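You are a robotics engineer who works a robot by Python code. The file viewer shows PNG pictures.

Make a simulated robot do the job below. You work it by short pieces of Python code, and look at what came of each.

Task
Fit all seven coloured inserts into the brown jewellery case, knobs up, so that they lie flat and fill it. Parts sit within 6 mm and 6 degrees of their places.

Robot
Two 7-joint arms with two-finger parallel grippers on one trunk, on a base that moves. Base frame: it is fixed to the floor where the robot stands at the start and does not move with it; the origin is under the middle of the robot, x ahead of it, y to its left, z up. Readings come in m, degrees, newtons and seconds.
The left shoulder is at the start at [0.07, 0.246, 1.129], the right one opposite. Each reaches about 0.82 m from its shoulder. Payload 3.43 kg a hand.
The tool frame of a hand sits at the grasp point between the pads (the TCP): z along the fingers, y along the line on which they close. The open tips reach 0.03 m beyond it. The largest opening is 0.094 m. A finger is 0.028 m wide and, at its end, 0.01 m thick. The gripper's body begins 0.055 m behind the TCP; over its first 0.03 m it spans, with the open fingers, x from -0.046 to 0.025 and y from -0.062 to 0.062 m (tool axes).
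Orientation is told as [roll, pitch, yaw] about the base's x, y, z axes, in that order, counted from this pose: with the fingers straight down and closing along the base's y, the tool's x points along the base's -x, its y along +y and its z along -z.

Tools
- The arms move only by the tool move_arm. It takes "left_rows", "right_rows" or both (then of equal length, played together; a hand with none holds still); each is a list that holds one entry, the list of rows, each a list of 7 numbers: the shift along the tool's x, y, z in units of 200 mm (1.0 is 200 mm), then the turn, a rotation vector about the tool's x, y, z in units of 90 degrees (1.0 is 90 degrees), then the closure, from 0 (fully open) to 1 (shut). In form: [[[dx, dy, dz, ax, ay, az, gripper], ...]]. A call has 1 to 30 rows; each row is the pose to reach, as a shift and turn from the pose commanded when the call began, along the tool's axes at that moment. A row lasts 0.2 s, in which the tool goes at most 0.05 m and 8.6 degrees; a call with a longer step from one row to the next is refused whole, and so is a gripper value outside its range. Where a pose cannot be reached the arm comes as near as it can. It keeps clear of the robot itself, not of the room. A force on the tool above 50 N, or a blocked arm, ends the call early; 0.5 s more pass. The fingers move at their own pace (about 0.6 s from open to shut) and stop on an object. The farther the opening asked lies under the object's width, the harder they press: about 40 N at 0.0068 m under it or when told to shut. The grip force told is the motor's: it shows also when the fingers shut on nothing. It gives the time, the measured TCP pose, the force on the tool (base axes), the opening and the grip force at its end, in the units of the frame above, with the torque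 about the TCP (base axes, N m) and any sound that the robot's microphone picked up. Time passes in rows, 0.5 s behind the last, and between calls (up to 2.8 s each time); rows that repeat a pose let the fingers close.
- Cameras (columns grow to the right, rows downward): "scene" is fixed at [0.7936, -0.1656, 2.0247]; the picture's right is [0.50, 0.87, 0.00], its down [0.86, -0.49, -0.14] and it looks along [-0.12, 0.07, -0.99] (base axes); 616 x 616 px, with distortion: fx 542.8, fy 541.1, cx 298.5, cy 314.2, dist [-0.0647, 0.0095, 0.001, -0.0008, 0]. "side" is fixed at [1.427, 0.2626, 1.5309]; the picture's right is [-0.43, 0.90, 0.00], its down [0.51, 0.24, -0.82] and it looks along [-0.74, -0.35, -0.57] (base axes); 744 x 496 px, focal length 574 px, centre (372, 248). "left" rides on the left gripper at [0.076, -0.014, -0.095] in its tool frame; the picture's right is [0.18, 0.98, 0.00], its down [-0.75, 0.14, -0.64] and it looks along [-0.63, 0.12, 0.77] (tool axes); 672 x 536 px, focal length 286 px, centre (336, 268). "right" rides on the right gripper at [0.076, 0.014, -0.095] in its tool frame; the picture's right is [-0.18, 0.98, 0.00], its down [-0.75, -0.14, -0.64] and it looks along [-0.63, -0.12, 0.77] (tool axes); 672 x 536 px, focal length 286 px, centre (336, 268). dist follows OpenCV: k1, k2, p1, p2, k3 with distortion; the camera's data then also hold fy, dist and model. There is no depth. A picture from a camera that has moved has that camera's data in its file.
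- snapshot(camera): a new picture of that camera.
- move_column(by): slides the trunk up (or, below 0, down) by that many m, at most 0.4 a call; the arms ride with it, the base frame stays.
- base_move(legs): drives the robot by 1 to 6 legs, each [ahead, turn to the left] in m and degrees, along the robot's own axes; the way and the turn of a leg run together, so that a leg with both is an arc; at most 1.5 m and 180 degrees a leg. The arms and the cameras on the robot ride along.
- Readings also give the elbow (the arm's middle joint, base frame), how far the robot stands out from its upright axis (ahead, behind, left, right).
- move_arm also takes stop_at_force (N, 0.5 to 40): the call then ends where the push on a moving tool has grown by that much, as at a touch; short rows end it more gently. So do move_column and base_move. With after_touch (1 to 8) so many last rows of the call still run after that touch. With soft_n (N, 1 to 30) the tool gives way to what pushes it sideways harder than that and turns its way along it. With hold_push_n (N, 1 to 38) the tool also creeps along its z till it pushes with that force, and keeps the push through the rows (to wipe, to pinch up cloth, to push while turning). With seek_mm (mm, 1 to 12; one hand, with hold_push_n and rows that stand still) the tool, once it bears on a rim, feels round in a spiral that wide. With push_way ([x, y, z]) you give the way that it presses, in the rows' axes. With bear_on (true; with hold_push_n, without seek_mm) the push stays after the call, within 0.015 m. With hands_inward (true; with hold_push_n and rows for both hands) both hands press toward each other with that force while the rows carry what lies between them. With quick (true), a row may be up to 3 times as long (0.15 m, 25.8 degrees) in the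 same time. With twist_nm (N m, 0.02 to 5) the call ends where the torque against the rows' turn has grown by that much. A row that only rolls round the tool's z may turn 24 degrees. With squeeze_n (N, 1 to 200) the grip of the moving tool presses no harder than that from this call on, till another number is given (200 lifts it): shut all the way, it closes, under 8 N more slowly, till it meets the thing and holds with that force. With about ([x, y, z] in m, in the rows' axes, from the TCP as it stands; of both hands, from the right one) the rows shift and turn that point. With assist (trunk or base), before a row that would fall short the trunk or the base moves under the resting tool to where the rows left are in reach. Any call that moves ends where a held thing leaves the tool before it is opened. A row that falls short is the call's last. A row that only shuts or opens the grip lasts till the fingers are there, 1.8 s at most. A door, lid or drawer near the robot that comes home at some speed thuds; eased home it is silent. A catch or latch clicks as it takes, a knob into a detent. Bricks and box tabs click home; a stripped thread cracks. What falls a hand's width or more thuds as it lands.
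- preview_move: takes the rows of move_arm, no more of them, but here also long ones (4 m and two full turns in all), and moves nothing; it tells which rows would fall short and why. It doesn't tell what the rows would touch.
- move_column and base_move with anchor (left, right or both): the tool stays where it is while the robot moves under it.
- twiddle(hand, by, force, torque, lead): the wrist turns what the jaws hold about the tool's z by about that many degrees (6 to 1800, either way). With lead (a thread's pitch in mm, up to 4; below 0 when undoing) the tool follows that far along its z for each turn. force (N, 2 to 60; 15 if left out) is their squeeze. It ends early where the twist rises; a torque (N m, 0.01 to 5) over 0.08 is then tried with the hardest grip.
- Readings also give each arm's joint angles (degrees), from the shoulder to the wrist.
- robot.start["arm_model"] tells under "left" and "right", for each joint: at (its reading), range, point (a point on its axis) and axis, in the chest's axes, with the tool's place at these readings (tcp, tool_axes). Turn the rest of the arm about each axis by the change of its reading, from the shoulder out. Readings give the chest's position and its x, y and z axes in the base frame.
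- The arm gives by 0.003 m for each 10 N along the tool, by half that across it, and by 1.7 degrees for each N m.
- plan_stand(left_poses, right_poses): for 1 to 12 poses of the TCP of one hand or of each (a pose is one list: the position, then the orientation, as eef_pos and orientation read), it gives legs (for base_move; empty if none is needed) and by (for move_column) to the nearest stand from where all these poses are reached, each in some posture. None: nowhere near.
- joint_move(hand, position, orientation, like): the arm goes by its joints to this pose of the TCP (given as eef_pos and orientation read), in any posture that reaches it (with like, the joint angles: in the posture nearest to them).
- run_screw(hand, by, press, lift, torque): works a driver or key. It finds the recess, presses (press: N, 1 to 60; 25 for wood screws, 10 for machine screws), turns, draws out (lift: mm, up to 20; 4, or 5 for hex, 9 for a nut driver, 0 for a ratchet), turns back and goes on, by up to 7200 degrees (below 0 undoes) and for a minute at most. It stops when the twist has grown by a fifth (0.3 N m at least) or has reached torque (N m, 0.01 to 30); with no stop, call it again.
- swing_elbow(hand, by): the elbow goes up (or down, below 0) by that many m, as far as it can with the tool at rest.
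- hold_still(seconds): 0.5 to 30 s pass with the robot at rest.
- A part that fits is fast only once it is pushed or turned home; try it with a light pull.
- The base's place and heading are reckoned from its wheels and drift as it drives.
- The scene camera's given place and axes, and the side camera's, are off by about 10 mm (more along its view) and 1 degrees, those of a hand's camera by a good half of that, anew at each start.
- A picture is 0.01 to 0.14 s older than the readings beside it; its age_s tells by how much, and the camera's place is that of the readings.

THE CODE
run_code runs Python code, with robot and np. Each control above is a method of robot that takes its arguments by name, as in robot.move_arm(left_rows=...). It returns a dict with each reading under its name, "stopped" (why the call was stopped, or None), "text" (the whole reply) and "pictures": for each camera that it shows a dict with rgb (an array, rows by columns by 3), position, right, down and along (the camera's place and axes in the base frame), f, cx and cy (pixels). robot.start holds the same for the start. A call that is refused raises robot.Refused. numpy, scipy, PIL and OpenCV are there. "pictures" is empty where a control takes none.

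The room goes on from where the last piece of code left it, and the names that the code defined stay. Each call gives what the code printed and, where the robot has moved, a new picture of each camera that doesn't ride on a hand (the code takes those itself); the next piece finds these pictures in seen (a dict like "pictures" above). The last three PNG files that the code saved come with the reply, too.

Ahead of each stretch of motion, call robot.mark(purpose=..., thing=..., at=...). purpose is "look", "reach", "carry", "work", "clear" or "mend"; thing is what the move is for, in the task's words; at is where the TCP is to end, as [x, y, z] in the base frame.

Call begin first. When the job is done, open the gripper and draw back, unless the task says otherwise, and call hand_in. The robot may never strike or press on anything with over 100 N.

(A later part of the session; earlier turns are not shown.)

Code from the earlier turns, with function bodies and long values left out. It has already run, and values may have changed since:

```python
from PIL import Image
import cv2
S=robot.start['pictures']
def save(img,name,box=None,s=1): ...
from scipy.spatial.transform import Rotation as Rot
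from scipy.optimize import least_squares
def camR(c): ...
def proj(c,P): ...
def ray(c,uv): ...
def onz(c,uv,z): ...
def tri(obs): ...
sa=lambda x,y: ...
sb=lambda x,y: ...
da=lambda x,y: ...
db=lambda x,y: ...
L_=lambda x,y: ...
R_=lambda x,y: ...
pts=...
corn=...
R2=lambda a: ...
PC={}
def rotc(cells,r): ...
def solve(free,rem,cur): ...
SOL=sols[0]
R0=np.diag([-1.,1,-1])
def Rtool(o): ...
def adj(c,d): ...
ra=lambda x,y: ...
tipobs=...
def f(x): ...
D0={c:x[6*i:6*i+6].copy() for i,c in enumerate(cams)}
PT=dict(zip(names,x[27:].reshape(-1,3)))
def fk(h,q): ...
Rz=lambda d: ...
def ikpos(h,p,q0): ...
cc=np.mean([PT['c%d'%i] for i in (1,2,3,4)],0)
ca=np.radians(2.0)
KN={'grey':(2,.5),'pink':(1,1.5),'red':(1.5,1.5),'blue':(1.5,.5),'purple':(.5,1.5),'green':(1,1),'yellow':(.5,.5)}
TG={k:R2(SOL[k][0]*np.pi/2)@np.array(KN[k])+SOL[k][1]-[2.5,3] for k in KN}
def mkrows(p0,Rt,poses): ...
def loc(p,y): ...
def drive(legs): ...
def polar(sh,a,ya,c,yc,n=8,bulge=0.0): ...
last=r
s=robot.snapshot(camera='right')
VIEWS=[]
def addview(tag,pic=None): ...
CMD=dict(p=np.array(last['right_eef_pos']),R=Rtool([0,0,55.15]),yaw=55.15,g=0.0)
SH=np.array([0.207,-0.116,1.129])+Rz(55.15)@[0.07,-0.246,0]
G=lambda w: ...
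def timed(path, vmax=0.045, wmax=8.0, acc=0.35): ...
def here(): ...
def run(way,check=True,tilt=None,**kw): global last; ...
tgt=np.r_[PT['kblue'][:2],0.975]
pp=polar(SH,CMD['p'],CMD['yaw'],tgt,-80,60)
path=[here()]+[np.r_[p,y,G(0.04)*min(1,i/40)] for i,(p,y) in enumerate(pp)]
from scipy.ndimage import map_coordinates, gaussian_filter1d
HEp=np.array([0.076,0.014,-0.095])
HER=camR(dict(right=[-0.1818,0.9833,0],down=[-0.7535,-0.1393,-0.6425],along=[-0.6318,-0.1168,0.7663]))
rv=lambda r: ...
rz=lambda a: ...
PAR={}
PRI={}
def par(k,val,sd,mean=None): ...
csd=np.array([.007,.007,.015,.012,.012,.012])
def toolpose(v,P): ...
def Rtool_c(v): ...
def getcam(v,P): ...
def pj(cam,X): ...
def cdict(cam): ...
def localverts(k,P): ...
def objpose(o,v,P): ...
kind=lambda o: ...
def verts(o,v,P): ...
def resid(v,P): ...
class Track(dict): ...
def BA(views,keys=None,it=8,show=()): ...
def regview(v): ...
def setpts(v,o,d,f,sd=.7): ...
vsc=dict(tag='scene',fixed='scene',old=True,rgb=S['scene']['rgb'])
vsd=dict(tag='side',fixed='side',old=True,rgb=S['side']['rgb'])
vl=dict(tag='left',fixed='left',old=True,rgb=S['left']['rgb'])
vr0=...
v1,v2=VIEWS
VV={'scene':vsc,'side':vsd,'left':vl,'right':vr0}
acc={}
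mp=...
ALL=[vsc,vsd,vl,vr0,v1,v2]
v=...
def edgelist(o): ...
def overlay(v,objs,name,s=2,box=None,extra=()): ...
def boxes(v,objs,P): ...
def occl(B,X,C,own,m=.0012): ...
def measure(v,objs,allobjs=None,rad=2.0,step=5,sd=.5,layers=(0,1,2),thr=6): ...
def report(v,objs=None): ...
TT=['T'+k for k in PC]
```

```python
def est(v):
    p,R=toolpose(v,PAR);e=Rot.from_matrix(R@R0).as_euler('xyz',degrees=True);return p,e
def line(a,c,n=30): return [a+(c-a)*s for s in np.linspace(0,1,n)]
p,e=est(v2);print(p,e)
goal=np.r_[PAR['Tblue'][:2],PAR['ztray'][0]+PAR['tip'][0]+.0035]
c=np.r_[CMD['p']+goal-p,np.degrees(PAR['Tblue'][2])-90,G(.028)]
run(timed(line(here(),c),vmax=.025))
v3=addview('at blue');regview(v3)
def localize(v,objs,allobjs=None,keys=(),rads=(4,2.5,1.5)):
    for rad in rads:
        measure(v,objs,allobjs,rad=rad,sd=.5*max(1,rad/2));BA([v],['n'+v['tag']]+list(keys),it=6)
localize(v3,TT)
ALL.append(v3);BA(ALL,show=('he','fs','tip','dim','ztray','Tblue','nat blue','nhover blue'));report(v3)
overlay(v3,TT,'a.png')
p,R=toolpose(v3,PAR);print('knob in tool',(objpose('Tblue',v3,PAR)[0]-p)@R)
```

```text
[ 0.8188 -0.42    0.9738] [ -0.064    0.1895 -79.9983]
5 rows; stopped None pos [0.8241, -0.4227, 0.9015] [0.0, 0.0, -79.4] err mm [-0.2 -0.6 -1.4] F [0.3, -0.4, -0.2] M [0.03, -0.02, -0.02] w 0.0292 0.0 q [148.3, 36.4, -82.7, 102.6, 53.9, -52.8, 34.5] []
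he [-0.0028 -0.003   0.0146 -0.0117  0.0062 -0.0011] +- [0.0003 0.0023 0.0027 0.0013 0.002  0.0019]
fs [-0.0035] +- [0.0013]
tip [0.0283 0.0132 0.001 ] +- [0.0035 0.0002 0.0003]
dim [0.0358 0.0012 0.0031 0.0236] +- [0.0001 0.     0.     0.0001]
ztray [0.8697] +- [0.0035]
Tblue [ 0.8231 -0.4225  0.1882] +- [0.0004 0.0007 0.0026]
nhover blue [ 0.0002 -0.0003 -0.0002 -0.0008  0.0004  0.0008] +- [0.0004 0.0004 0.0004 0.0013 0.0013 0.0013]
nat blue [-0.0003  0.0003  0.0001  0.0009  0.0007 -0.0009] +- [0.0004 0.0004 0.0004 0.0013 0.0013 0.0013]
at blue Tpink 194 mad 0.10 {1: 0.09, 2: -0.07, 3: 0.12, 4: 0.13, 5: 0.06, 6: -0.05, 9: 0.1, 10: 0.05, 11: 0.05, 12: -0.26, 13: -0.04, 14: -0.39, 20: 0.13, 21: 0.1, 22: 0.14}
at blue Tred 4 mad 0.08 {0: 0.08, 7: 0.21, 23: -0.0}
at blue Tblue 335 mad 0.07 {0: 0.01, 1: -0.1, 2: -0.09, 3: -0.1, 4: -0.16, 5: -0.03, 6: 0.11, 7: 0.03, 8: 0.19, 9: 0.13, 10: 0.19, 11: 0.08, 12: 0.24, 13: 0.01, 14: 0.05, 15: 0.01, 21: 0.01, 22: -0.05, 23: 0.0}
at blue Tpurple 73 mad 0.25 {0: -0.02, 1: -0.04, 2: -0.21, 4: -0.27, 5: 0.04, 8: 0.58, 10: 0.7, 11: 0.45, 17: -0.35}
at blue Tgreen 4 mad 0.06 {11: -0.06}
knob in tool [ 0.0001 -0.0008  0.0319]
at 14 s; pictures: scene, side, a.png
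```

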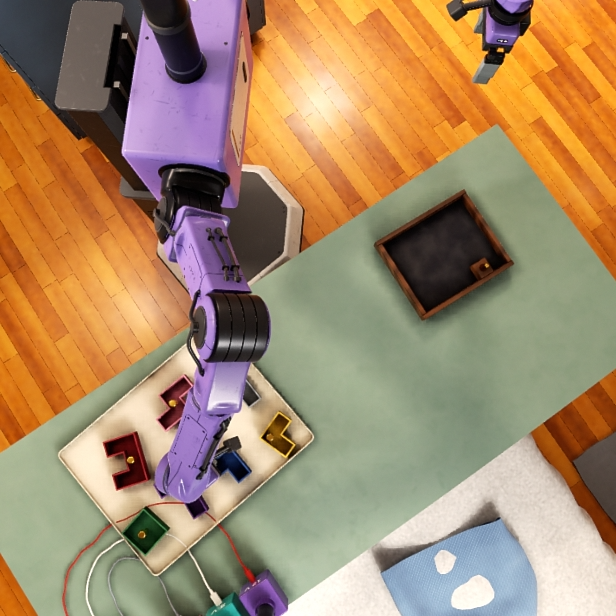

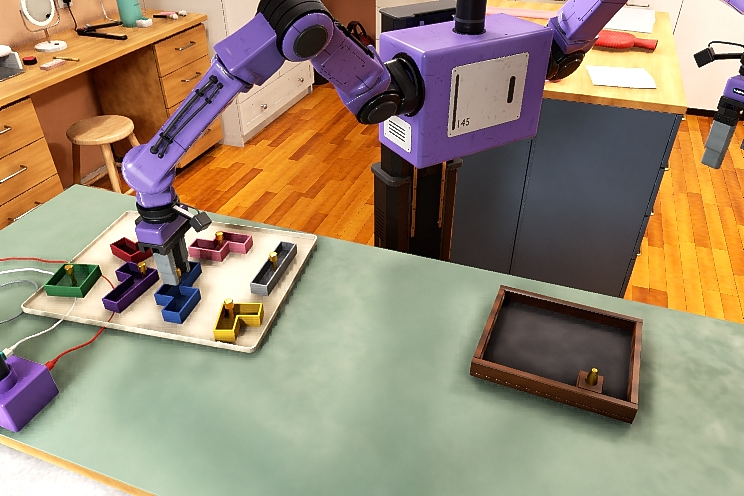

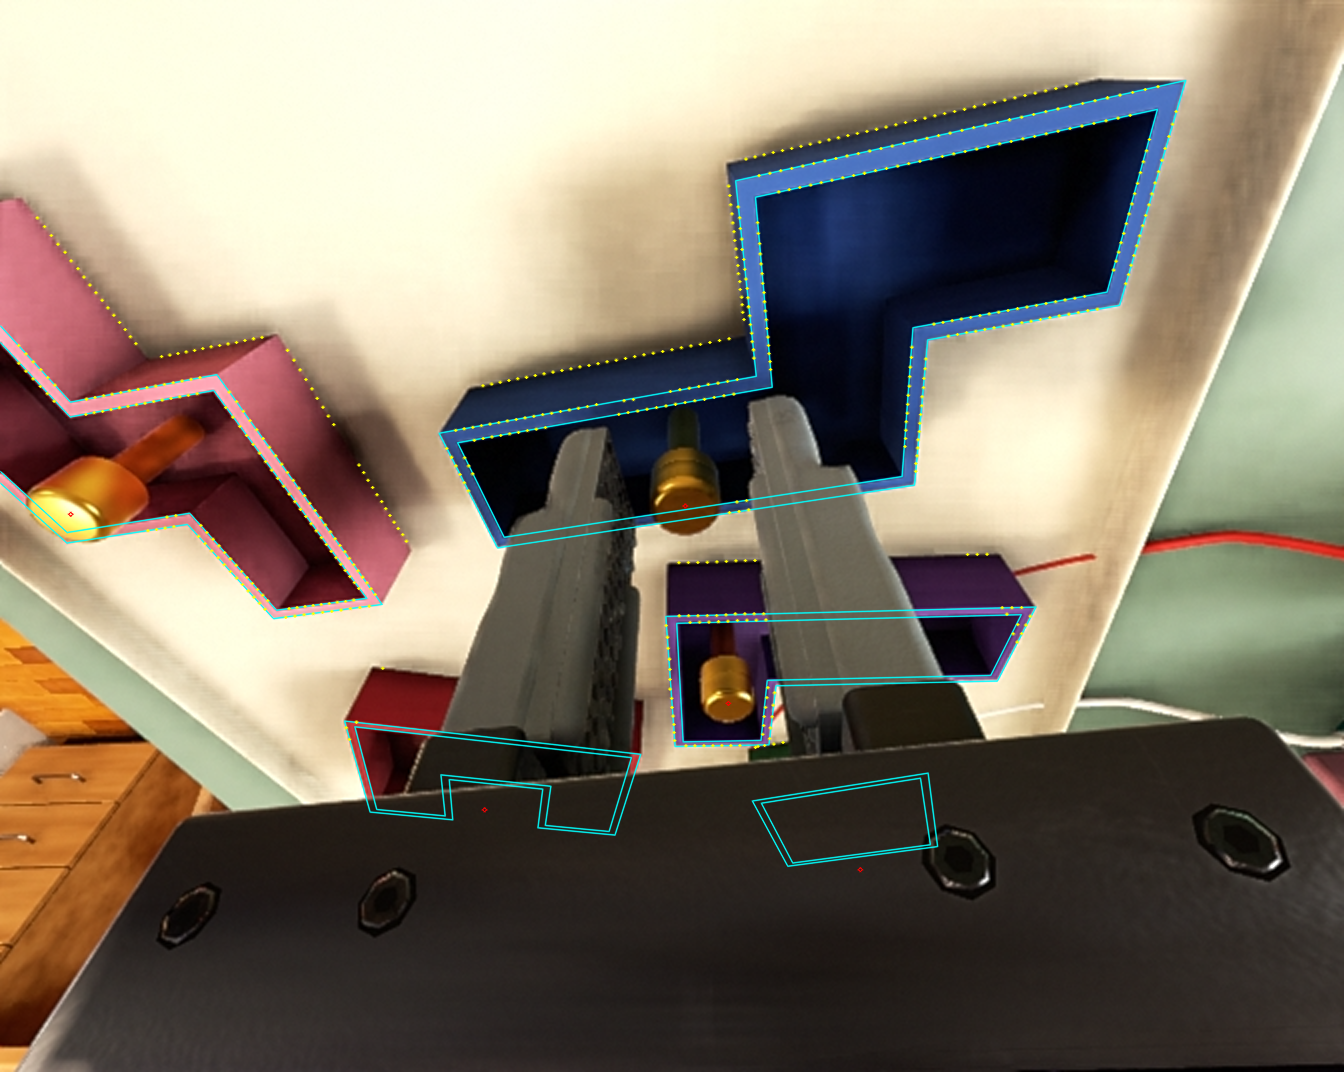

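```python
c=here();c[:3]+=R@[0,-.0007,0];c[4]=1
run([c,c,c],check=False,squeeze_n=35)
v4=addview('grip blue');regview(v4)
def inhand(k,v,src,name=None):
    p,R=toolpose(v,PAR);Rw=R@R0;po,Ro=objpose(src,v,PAR);M=Rw.T@Ro
    par(name or 'H'+k,[*((po-p)@Rw),np.arctan2(M[1,0],M[0,0]),0,0],[.005,.005,.005,.1,.05,.05])
inhand('blue',v3,'Tblue','Hblue0')
ob=[o for o in TT if o!='Tblue']+['Hblue0']
localize(v4,ob,keys=['Hblue0']);print(PAR['Hblue0'][:3],np.degrees(PAR['Hblue0'][3:]));report(v4)
overlay(v4,ob,'a.png')
```

```text
3 rows; stopped None pos [0.8228, -0.4227, 0.9036] [0.0, 0.0, -79.4] err mm [-0.8 -0.5  0.7] F [-0.7, 0.2, -0.4] M [-0.01, -0.04, -0.02] w 0.0135 32.3 q [148.4, 36.3, -82.8, 102.7, 53.9, -52.8, 34.5] []
[ 0.0001  0.0001 -0.0324] [90.3073  0.0051 -0.0034]
grip blue Tpink 199 mad 0.08 {1: 0.05, 2: -0.05, 3: 0.11, 4: 0.05, 5: 0.05, 6: 0.02, 8: -0.05, 9: 0.09, 10: 0.03, 11: 0.02, 12: -0.31, 13: -0.04, 14: -0.33, 20: 0.12, 21: 0.04, 22: 0.16}
grip blue Tred 26 mad 0.11 {0: -0.01, 7: 0.19, 8: 0.19, 23: 0.12}
grip blue Tpurple 68 mad 0.25 {1: -0.01, 3: -0.45, 4: -0.1, 5: -0.05, 9: -0.05, 10: 0.87, 11: 0.26, 17: -0.48}
grip blue Hblue0 348 mad 0.07 {0: -0.05, 1: -0.09, 2: -0.07, 3: -0.13, 4: -0.15, 5: -0.04, 6: 0.11, 7: 0.03, 8: 0.12, 9: 0.06, 10: 0.25, 11: 0.08, 12: 0.23, 13: -0.0, 14: 0.03, 15: -0.08, 21: 0.0, 22: -0.05, 23: 0.0}
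at 15 s; pictures: scene, side, a.png
```

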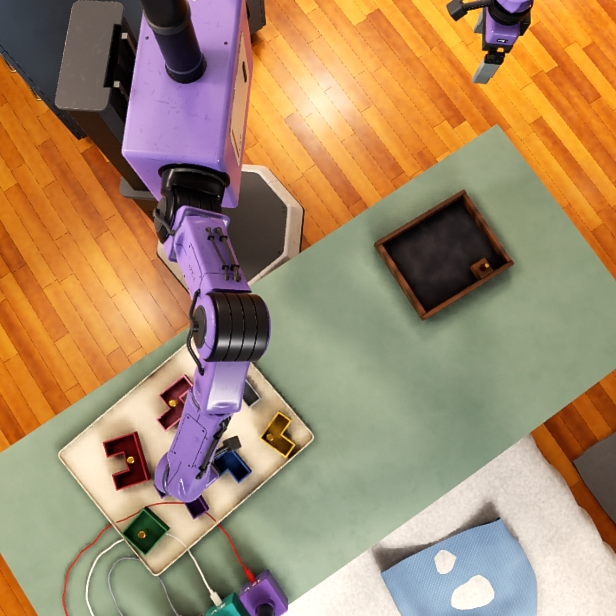

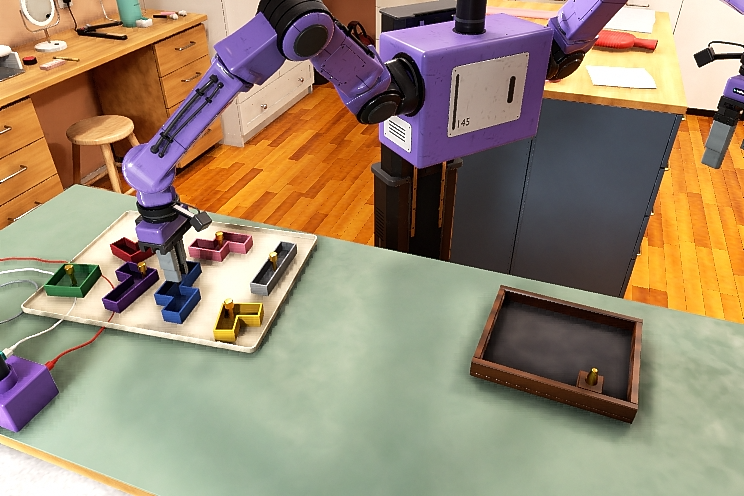

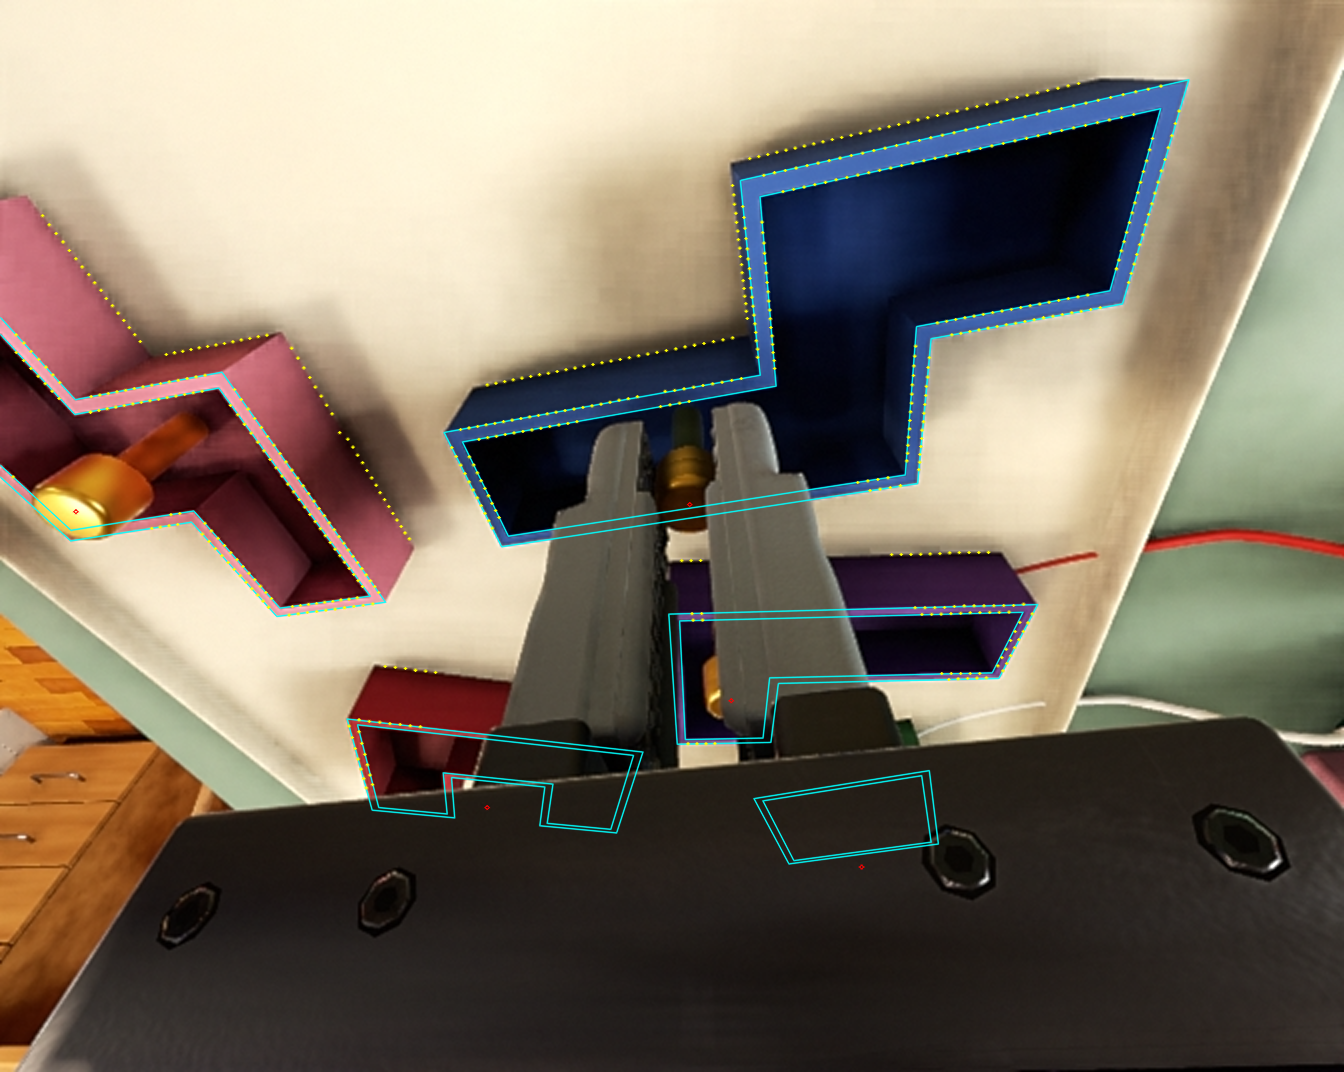

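```python
def arc(a,c,ztop,rin=.035,rout=.035,bulge=0.0,gto=None):
    # vertical rise, arc round the shoulder, vertical descent, with rounded corners
    pp=[(a[:3].copy(),a[3])]+polar(SH,a[:3],a[3],c[:3],c[3],300,bulge)
    xy=np.array([p[:2] for p,y in pp]);L=np.r_[0,np.cumsum(np.linalg.norm(np.diff(xy,axis=0),axis=1))]
    rin=min(rin,ztop-a[2]);rout=min(rout,ztop-c[2]);out=[a]
    for (p,y),l in zip(pp,L):
        u=min(1,l/.09);w=min(1,(L[-1]-l)/.09)
        z=ztop-rin*(1-np.sqrt(1-(1-u)**2))-rout*(1-np.sqrt(1-(1-w)**2))
        out.append(np.r_[p[:2],z,y,a[4]+(c[4]-a[4])*min(1,2*l/L[-1])])
    return out+[c]
def slot(k,P=PAR,case='case'):
    p=P['dim'][0];d=P[case];sc=SCALE
    cen=R2(SOL[k][0]*np.pi/2)@(PC[k]['n'].max(0)/2-KN[k])  # bbox middle from the knob, in cells
    loc=(TG[k]+cen)*p*sc-cen*p
    return d[:2]+R2(d[2])@loc,np.degrees(d[2])+90*SOL[k][0]
SCALE=np.array([1.0,1.0])
xy,ang=slot('blue');print(xy,ang)
zh=PAR['case'][3]+.008+PAR['dim'][3]-PAR['Hblue0'][2]
c=np.r_[xy,zh,ang-np.degrees(PAR['Hblue0'][3]),1];print(c)
robot.mark(purpose='carry',thing='blue insert',at=[float(xy[0]),float(xy[1]),0.905])
run(timed(arc(here(),c,0.985)))
v5=addview('over blue');regview(v5)
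par('Hblue',PAR['Hblue0'],[.005,.005,.005,.1,.05,.05])
overlay(v5,['case','Hblue'],'a.png');save(v5['rgb'],'b.png',None,2)
```

```text
[0.7008 0.232 ] 181.86228435885337
[ 0.7008  0.232   0.9392 91.555   1.    ]
25 rows; stopped None pos [0.6994, 0.2313, 0.937] [0.1, 0.1, 91.7] err mm [-1.4 -0.7 -2.2] F [-0.4, -0.2, -0.6] M [0.02, -0.01, -0.03] w 0.0135 32.0 q [136.2, -12.1, -5.1, 85.8, 31.8, -60.2, -25.5] []
at 20 s; pictures: scene, side, a.png, b.png
```

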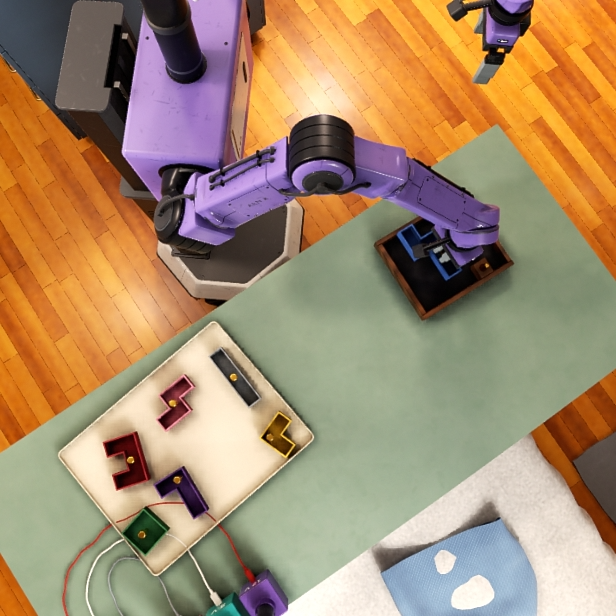

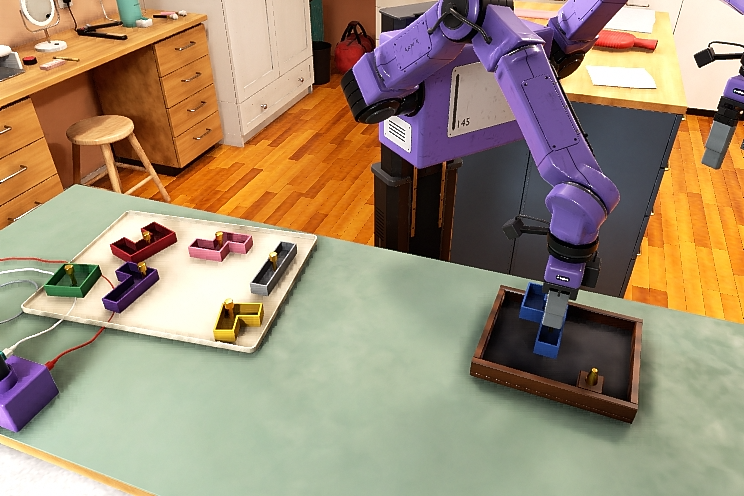

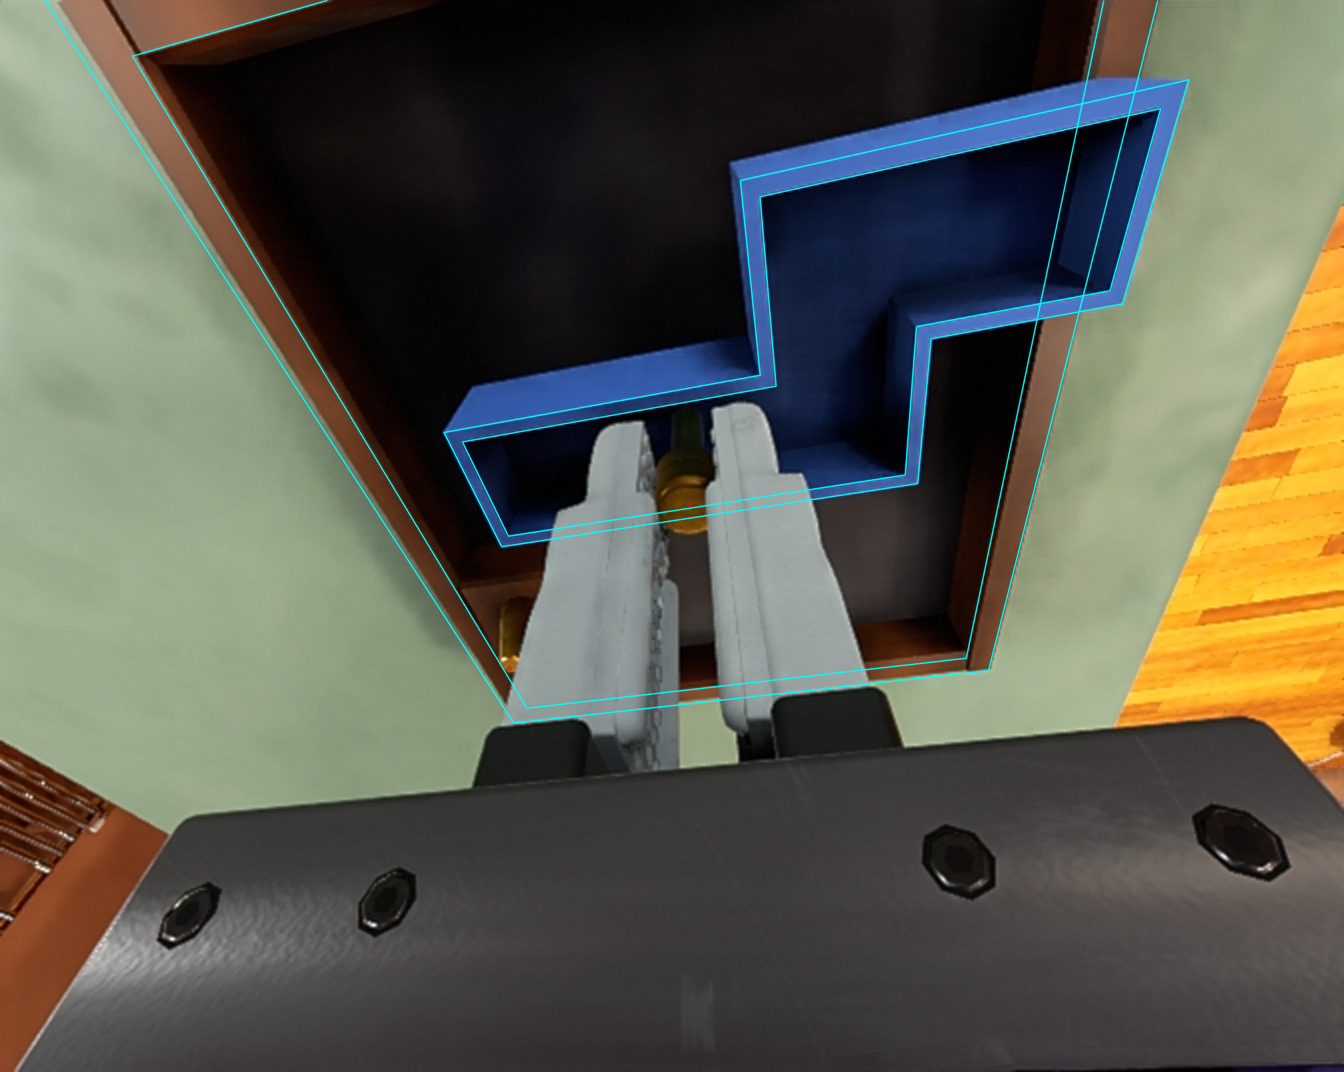

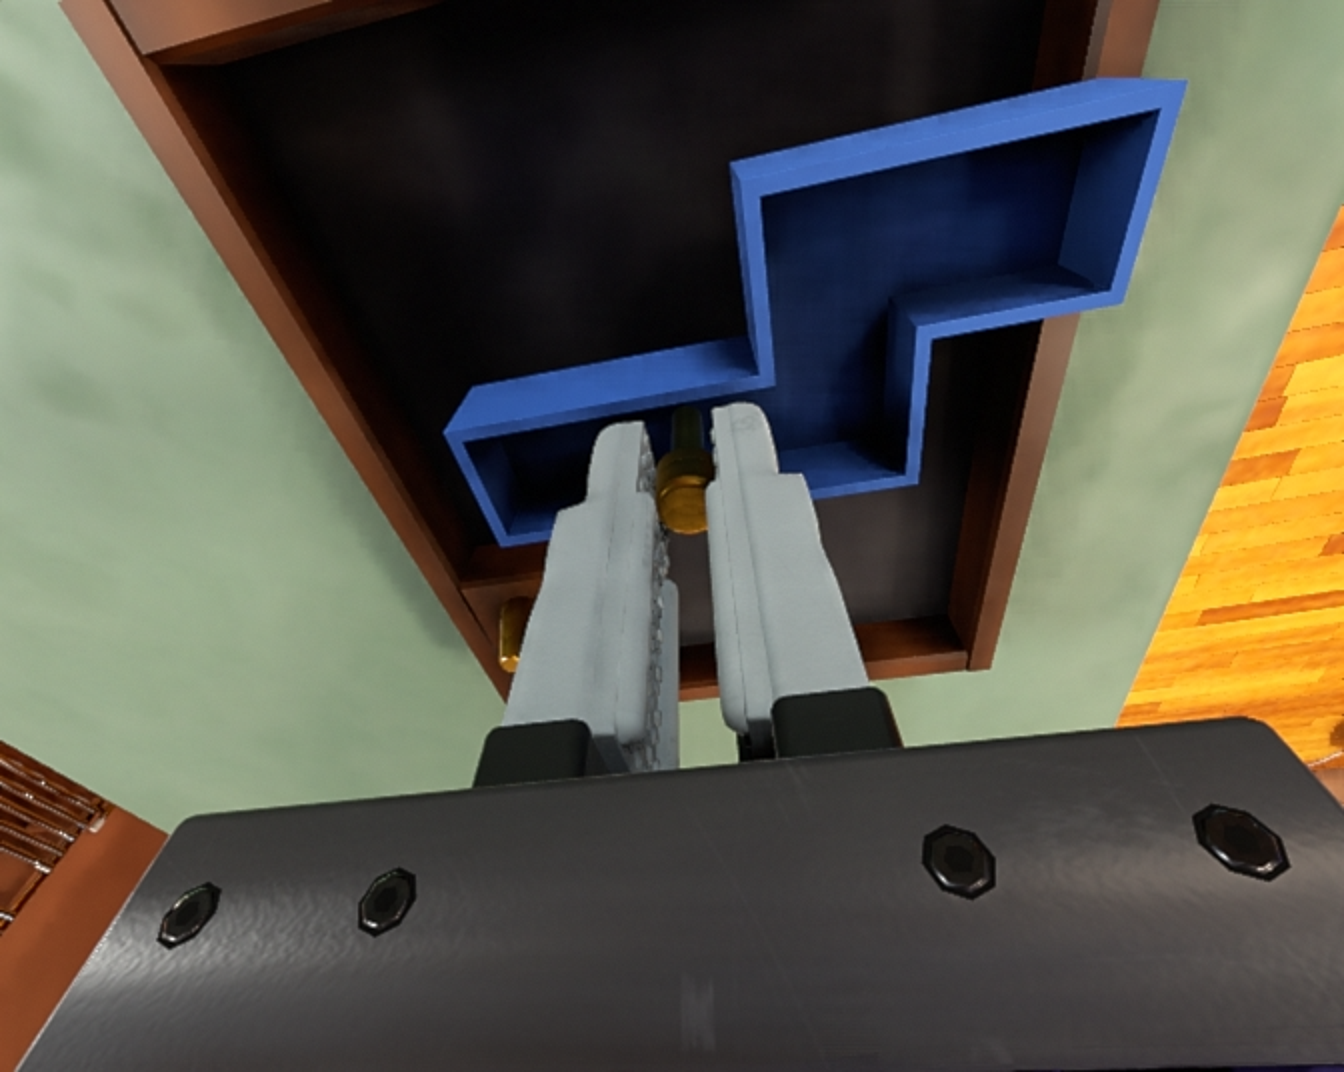

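```python
for v in VIEWS:
    R=Rtool(v['o']);pc=v['pic']['position']-R@HEp
    print(v['tag'],((v['p']-v['cp'])*1e3).round(1),((pc-v['cp'])*1e3).round(1),Rot.from_matrix(R@v['cR'].T).as_rotvec(degrees=True).round(2),Rot.from_matrix(camR(v['pic']).T@HER@v['cR'].T).as_rotvec(degrees=True).round(2),v['chest'])
for v in ALL+[v4,v5]:
    if 'fixed' not in v: PRI['n'+v['tag']][1][:3]=.0008
def regview(v): par('n'+v['tag'],np.zeros(6),[.0008]*3+[.002]*3)
ALL+= [v4,v5]
setpts(v5,'case',{1:(58,3),3:(991,668),7:(966,655),5:(143,56)},R_,1.0)
BA(ALL)
for rad in (4,2.5,2,1.5):
    measure(v5,['case','Hblue'],rad=rad);measure(v1,['case'],sd=1.,rad=1.5);BA(ALL,it=5,show=('he','fs','tip','dim','ztray','case','cdim','Hblue','nover blue') if rad==1.5 else ())
report(v5);report(v1)
overlay(v5,['case','Hblue'],'a.png')
gm=lambda im,g=.55:(255*(im/255.)**g).astype(np.uint8)
save(gm(v5['rgb']),'b.png',(10,0,230,140),6);save(gm(v5['rgb']),'c.png',(200,0,620,370),3)
```

```text
stand [0. 0. 0.] [-0.3 -2.  -0.2] [0.   0.   0.05] [ 0.05  0.04 -0.08] [ 0.2072 -0.1162  1.1284]
hover blue [-1.6 -0.1 -1.1] [-0.2 -1.6 -1.1] [ 0.2   0.03 -0.  ] [ 0.22  0.16 -0.19] [ 0.2073 -0.1163  1.1285]
at blue [-0.2 -0.6 -1.4] [-0.3 -0.3 -0.1] [ 0.    0.   -0.14] [ 0.04  0.01 -0.37] [ 0.2074 -0.1162  1.1285]
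grip blue [-0.8 -0.5  0.7] [ 0.3 -1.7  0.4] [ 0.    0.   -0.14] [ 0.04 -0.08 -0.28] [ 0.2072 -0.1162  1.1285]
over blue [-1.4 -0.7 -2.2] [-0.5 -1.9 -1.5] [-0.1   0.1   0.14] [-0.13 -0.08 -0.15] [ 0.2068 -0.1148  1.1299]
he [-0.0028 -0.0029  0.0141 -0.012   0.0064 -0.0006] +- [0.0002 0.0016 0.0019 0.001  0.0016 0.0017]
fs [-0.003] +- [0.001]
tip [0.0282 0.0133 0.0012] +- [0.0026 0.0002 0.0003]
dim [0.0357 0.0012 0.0031 0.0236] +- [0.0001 0.     0.     0.0001]
ztray [0.8706] +- [0.0025]
case [0.6996 0.25   0.0323 0.8752] +- [0.0007 0.001  0.0024 0.0026]
cdim [0.092  0.11   0.0086 0.0349 0.0238] +- [0.0004 0.0004 0.0001 0.0009 0.0014]
nover blue [ 0.0003  0.0005  0.0003 -0.0008 -0.002  -0.0004] +- [0.0007 0.0007 0.0007 0.0011 0.0015 0.0015]
Hblue [-0.0003  0.0001 -0.0316  1.5762 -0.0032  0.0039] +- [0.0005 0.0001 0.0025 0.0022 0.0014 0.0016]
over blue case 265 mad 0.04 {1: -0.04, 2: -0.07, 3: -0.0, 4: -0.0, 5: 0.06, 6: 0.08, 7: 0.01}
over blue Hblue 327 mad 0.10 {0: 0.05, 1: 0.28, 2: 0.36, 3: 0.27, 4: -0.21, 5: 0.26, 6: 0.01, 7: -0.12, 8: -0.23, 9: 0.06, 10: 0.11, 11: 0.02, 12: 0.05, 13: -0.04, 14: 0.05, 15: 0.1, 21: 0.01, 22: 0.11, 23: 0.22}
stand case 201 mad 0.17 {0: 0.17, 1: 0.08, 2: -0.11, 3: 0.31, 4: -0.44, 5: 0.07, 6: -0.22, 7: -0.27, 8: -0.01}
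at 20 s; pictures: a.png, b.png, c.png
```

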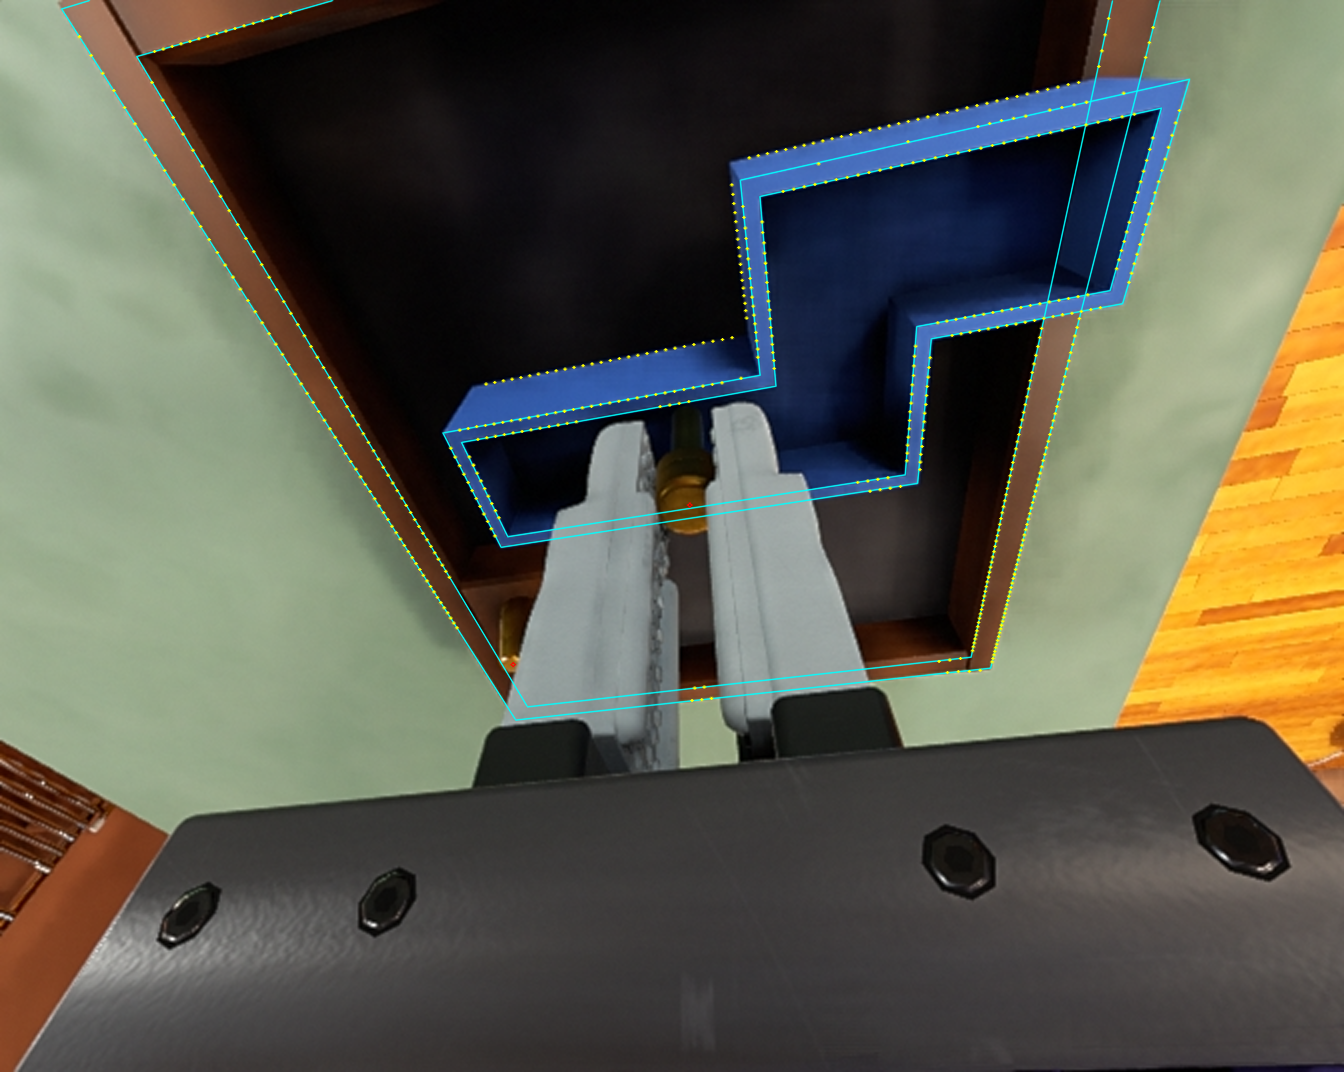

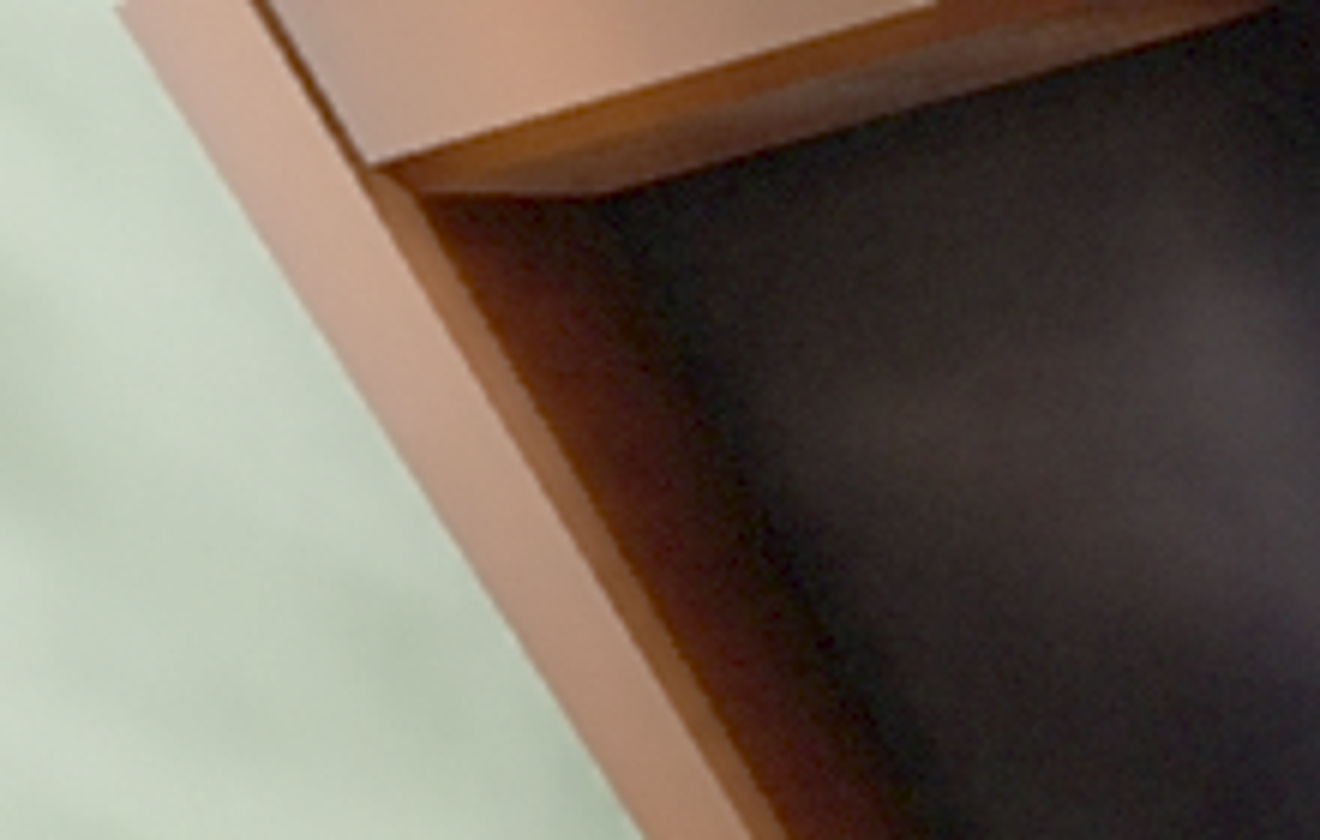

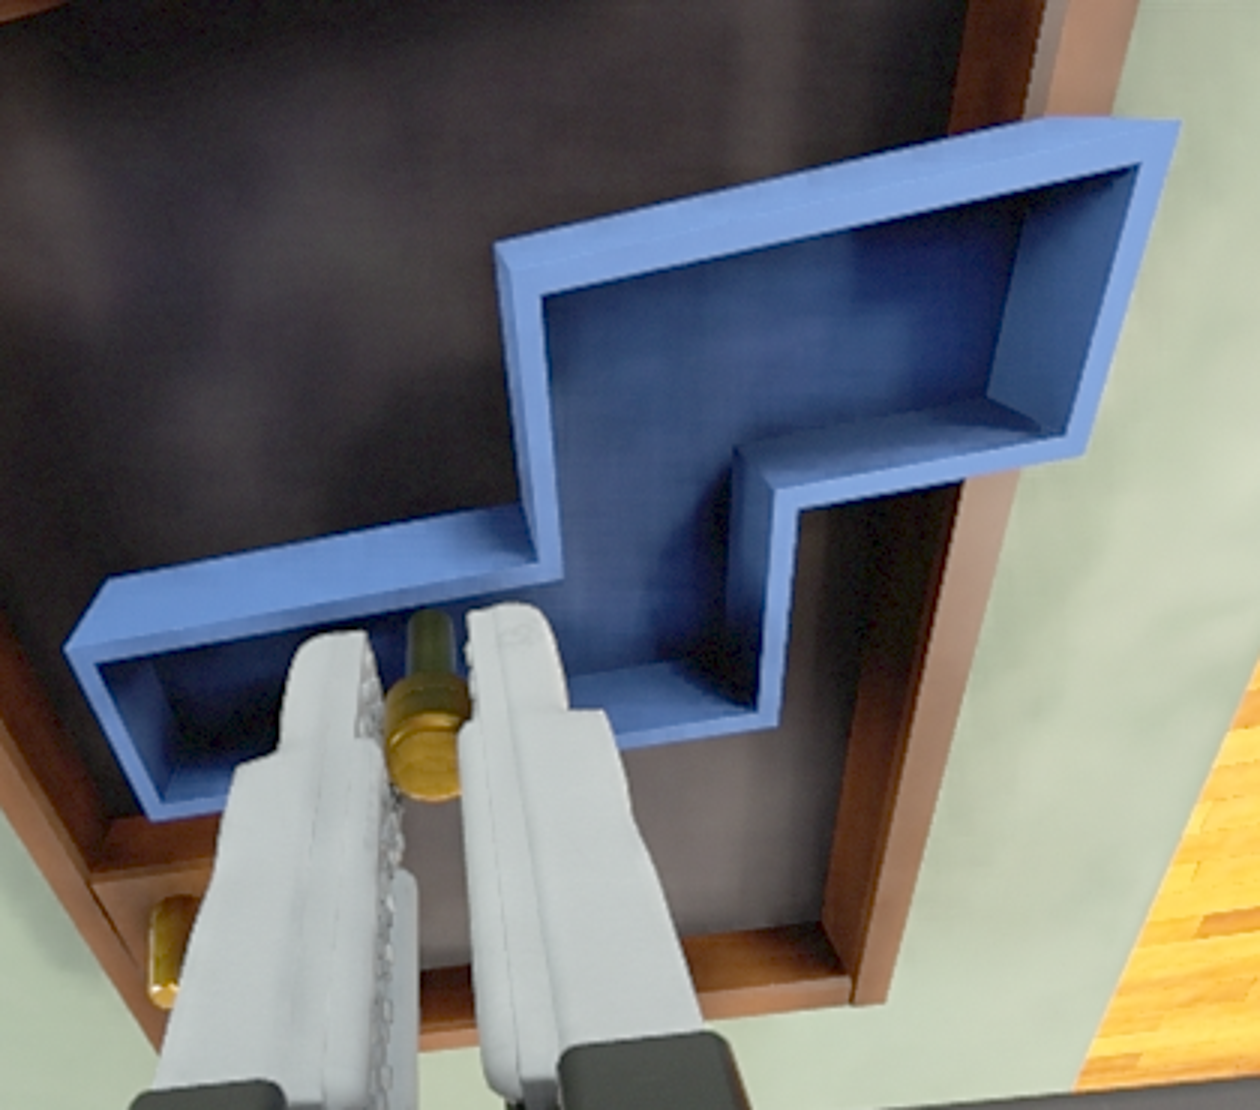

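```python
cam=getcam(v5,PAR);pc,Rc=objpose('case',v5,PAR);a,b=PAR['cdim'][:2]
for nm,uv,sx,sy in [('top',(10+368/6,165/6),1,-1),('cham',(80,32.3),1,-1),('floor',(110,33.3),1,-1),('floorfar',(474,308.3),-1,1)]:
    o=least_squares(lambda x:pj(cam,pc+Rc@[sx*(a-x[0]),sy*(b-x[0]),x[1]])[0]-uv,[0.002,-.003],x_scale=.001);print(nm,o.x)
def rect(v,z,name,case='case',s=6000,g=.55,half=(.105,.125),draw=()):
    cam=getcam(v,PAR);pc,Rc=objpose(case,v,PAR)
    xs=np.arange(-half[0],half[0],1/s);ys=np.arange(-half[1],half[1],1/s);X,Y=np.meshgrid(xs,ys,indexing='ij')
    U=pj(cam,np.c_[X.ravel(),Y.ravel(),np.full(X.size,z)]@Rc.T+pc).reshape(*X.shape,2).astype(np.float32)-.5
    im=cv2.remap(gm(v['rgb'],g),U[...,0],U[...,1],cv2.INTER_CUBIC)
    for Q in draw:
        Q=((np.array(Q)[:,:2]+half)*s)[:,::-1];cv2.polylines(im,[np.round(Q*16).astype(np.int32)],True,(0,255,255),1,cv2.LINE_AA,4)
    if name: Image.fromarray(im).save(name)
    return im,xs,ys
im,xs,ys=rect(v5,0,'a.png')
print('cam in case',(cam[0]-pc)@Rc)
def peaks(pr,t):
    g=np.linalg.norm(gaussian_filter1d(pr,1.5,axis=0,order=1),axis=1)
    return [(round(t[i]*1e3,2),round(g[i],1)) for i in range(1,len(g)-1) if g[i]>g[i-1] and g[i]>=g[i+1] and g[i]>1]
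m=(ys>-.095)&(ys<-.075);print('x prof',np.array(peaks(im[:,m].mean(1),xs)).tolist())
m=(ys>-.078)&(ys<-.072);print('x prof',np.array(peaks(im[:,m].mean(1),xs)).tolist())
m=(ys>.03)&(ys<.06);print('x prof',np.array(peaks(im[:,m].mean(1),xs)).tolist())
m=(xs>.07)&(xs<.075);print('y prof',np.array(peaks(im[m].mean(0),ys)).tolist())
m=(xs>-.07)&(xs<-.055);print('y prof',np.array(peaks(im[m].mean(0),ys)).tolist())
```

```text
top [-0.0003 -0.0024]
cham [ 0.0015 -0.003 ]
floor [ 0.0017 -0.0218]
floorfar [ 0.0017 -0.0203]
cam in case [-0.0108 -0.0878  0.1446]
x prof [[-100.5, 3.8], [-92.0, 2.3], [-89.33, 12.7], [-80.0, 4.6], [-59.83, 1.3], [73.67, 1.3], [74.33, 1.2], [77.17, 2.4], [79.0, 1.2], [80.5, 1.1], [82.33, 1.4], [84.5, 1.1], [86.67, 1.7], [88.17, 3.1], [89.17, 13.0], [90.33, 1.5], [92.0, 20.0], [93.0, 1.1], [100.5, 14.9]]
x prof [[-100.5, 12.8], [-92.0, 7.9], [-90.17, 1.1], [-89.33, 29.7], [-88.33, 2.8], [-87.67, 1.0], [-86.33, 1.5], [-83.83, 1.2], [-83.0, 1.2], [-80.0, 9.4], [-77.0, 1.6], [-69.83, 1.3], [-69.0, 1.3], [-61.33, 1.4], [-59.67, 1.8], [-57.33, 1.2], [-53.17, 1.1], [-51.33, 1.4], [61.33, 1.2], [73.5, 1.6], [77.33, 2.9], [78.0, 1.0], [78.67, 1.1], [79.33, 1.5], [80.33, 1.0], [82.0, 2.4], [82.83, 1.0], [83.83, 1.2], [84.33, 1.2], [86.0, 1.7], [87.17, 1.2], [88.17, 3.0], [89.17, 12.6], [92.0, 17.2], [93.0, 1.1], [100.5, 13.9]]
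x prof [[-101.67, 1.6], [-100.5, 16.1], [-93.17, 1.7], [-92.0, 20.6], [-90.67, 4.2], [-89.5, 5.1], [-88.5, 1.2], [-80.0, 6.0], [-77.0, 1.5], [-75.67, 1.8], [-73.0, 1.4], [-71.17, 1.3], [-69.67, 1.6], [-60.0, 1.1], [-39.83, 3.9], [-37.33, 2.8], [-35.33, 9.1], [-13.5, 1.8], [-12.17, 3.2], [-5.67, 1.1], [-4.0, 1.1], [1.5, 9.7], [15.33, 10.3], [18.17, 1.5], [19.5, 2.0], [21.67, 3.5], [24.5, 3.4], [57.33, 4.0], [59.83, 3.0], [61.83, 2.1], [63.33, 1.9], [65.17, 2.2], [66.83, 2.5], [68.33, 3.3], [70.0, 3.5], [72.0, 3.1], [74.0, 1.6], [75.33, 1.0], [77.0, 1.0], [82.5, 1.5], [86.17, 1.1], [86.83, 1.0], [89.33, 2.7], [90.83, 11.9], [92.0, 14.0], [93.33, 1.1], [100.5, 10.8]]
y prof [[-114.5, 44.3], [-110.0, 36.2], [-109.17, 1.6], [-108.17, 6.3], [-107.17, 2.5], [-105.83, 18.2], [-104.0, 1.4], [-102.67, 1.1], [-100.67, 1.0], [-95.33, 1.1], [-83.83, 1.1], [-63.0, 1.0], [-22.33, 1.3], [-17.67, 1.3], [-13.5, 1.1], [5.5, 1.4], [11.67, 1.0], [18.67, 2.5], [20.17, 7.2], [21.5, 1.5], [34.83, 4.9], [36.33, 1.5], [38.0, 6.9], [39.67, 1.4], [45.17, 9.6], [47.0, 1.5], [55.33, 7.0], [58.67, 6.3], [60.0, 4.9], [120.0, 1.0], [121.33, 2.0], [124.33, 9.6]]
y prof [[-89.33, 6.6], [-87.67, 5.3], [-71.17, 43.1], [-69.17, 1.3], [-67.5, 1.5], [-63.5, 42.9], [-61.5, 1.5], [-60.67, 1.2], [-59.5, 1.4], [-58.5, 1.2], [-52.5, 1.2], [-41.33, 1.2], [-40.0, 1.4], [-38.83, 1.8], [-37.17, 1.1], [-36.17, 2.0], [-32.33, 2.6], [-30.17, 3.2], [-27.67, 8.4], [-23.5, 11.7], [-10.67, 1.2], [2.33, 1.1], [13.67, 1.3], [15.33, 3.9], [17.5, 7.5], [20.33, 1.4], [21.5, 11.1], [82.67, 6.9], [84.83, 1.7], [89.0, 1.1], [97.83, 1.2], [105.67, 8.5], [107.83, 1.1], [118.33, 9.6], [123.17, 1.9], [124.33, 2.2]]
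at 20 s; pictures: a.png
```

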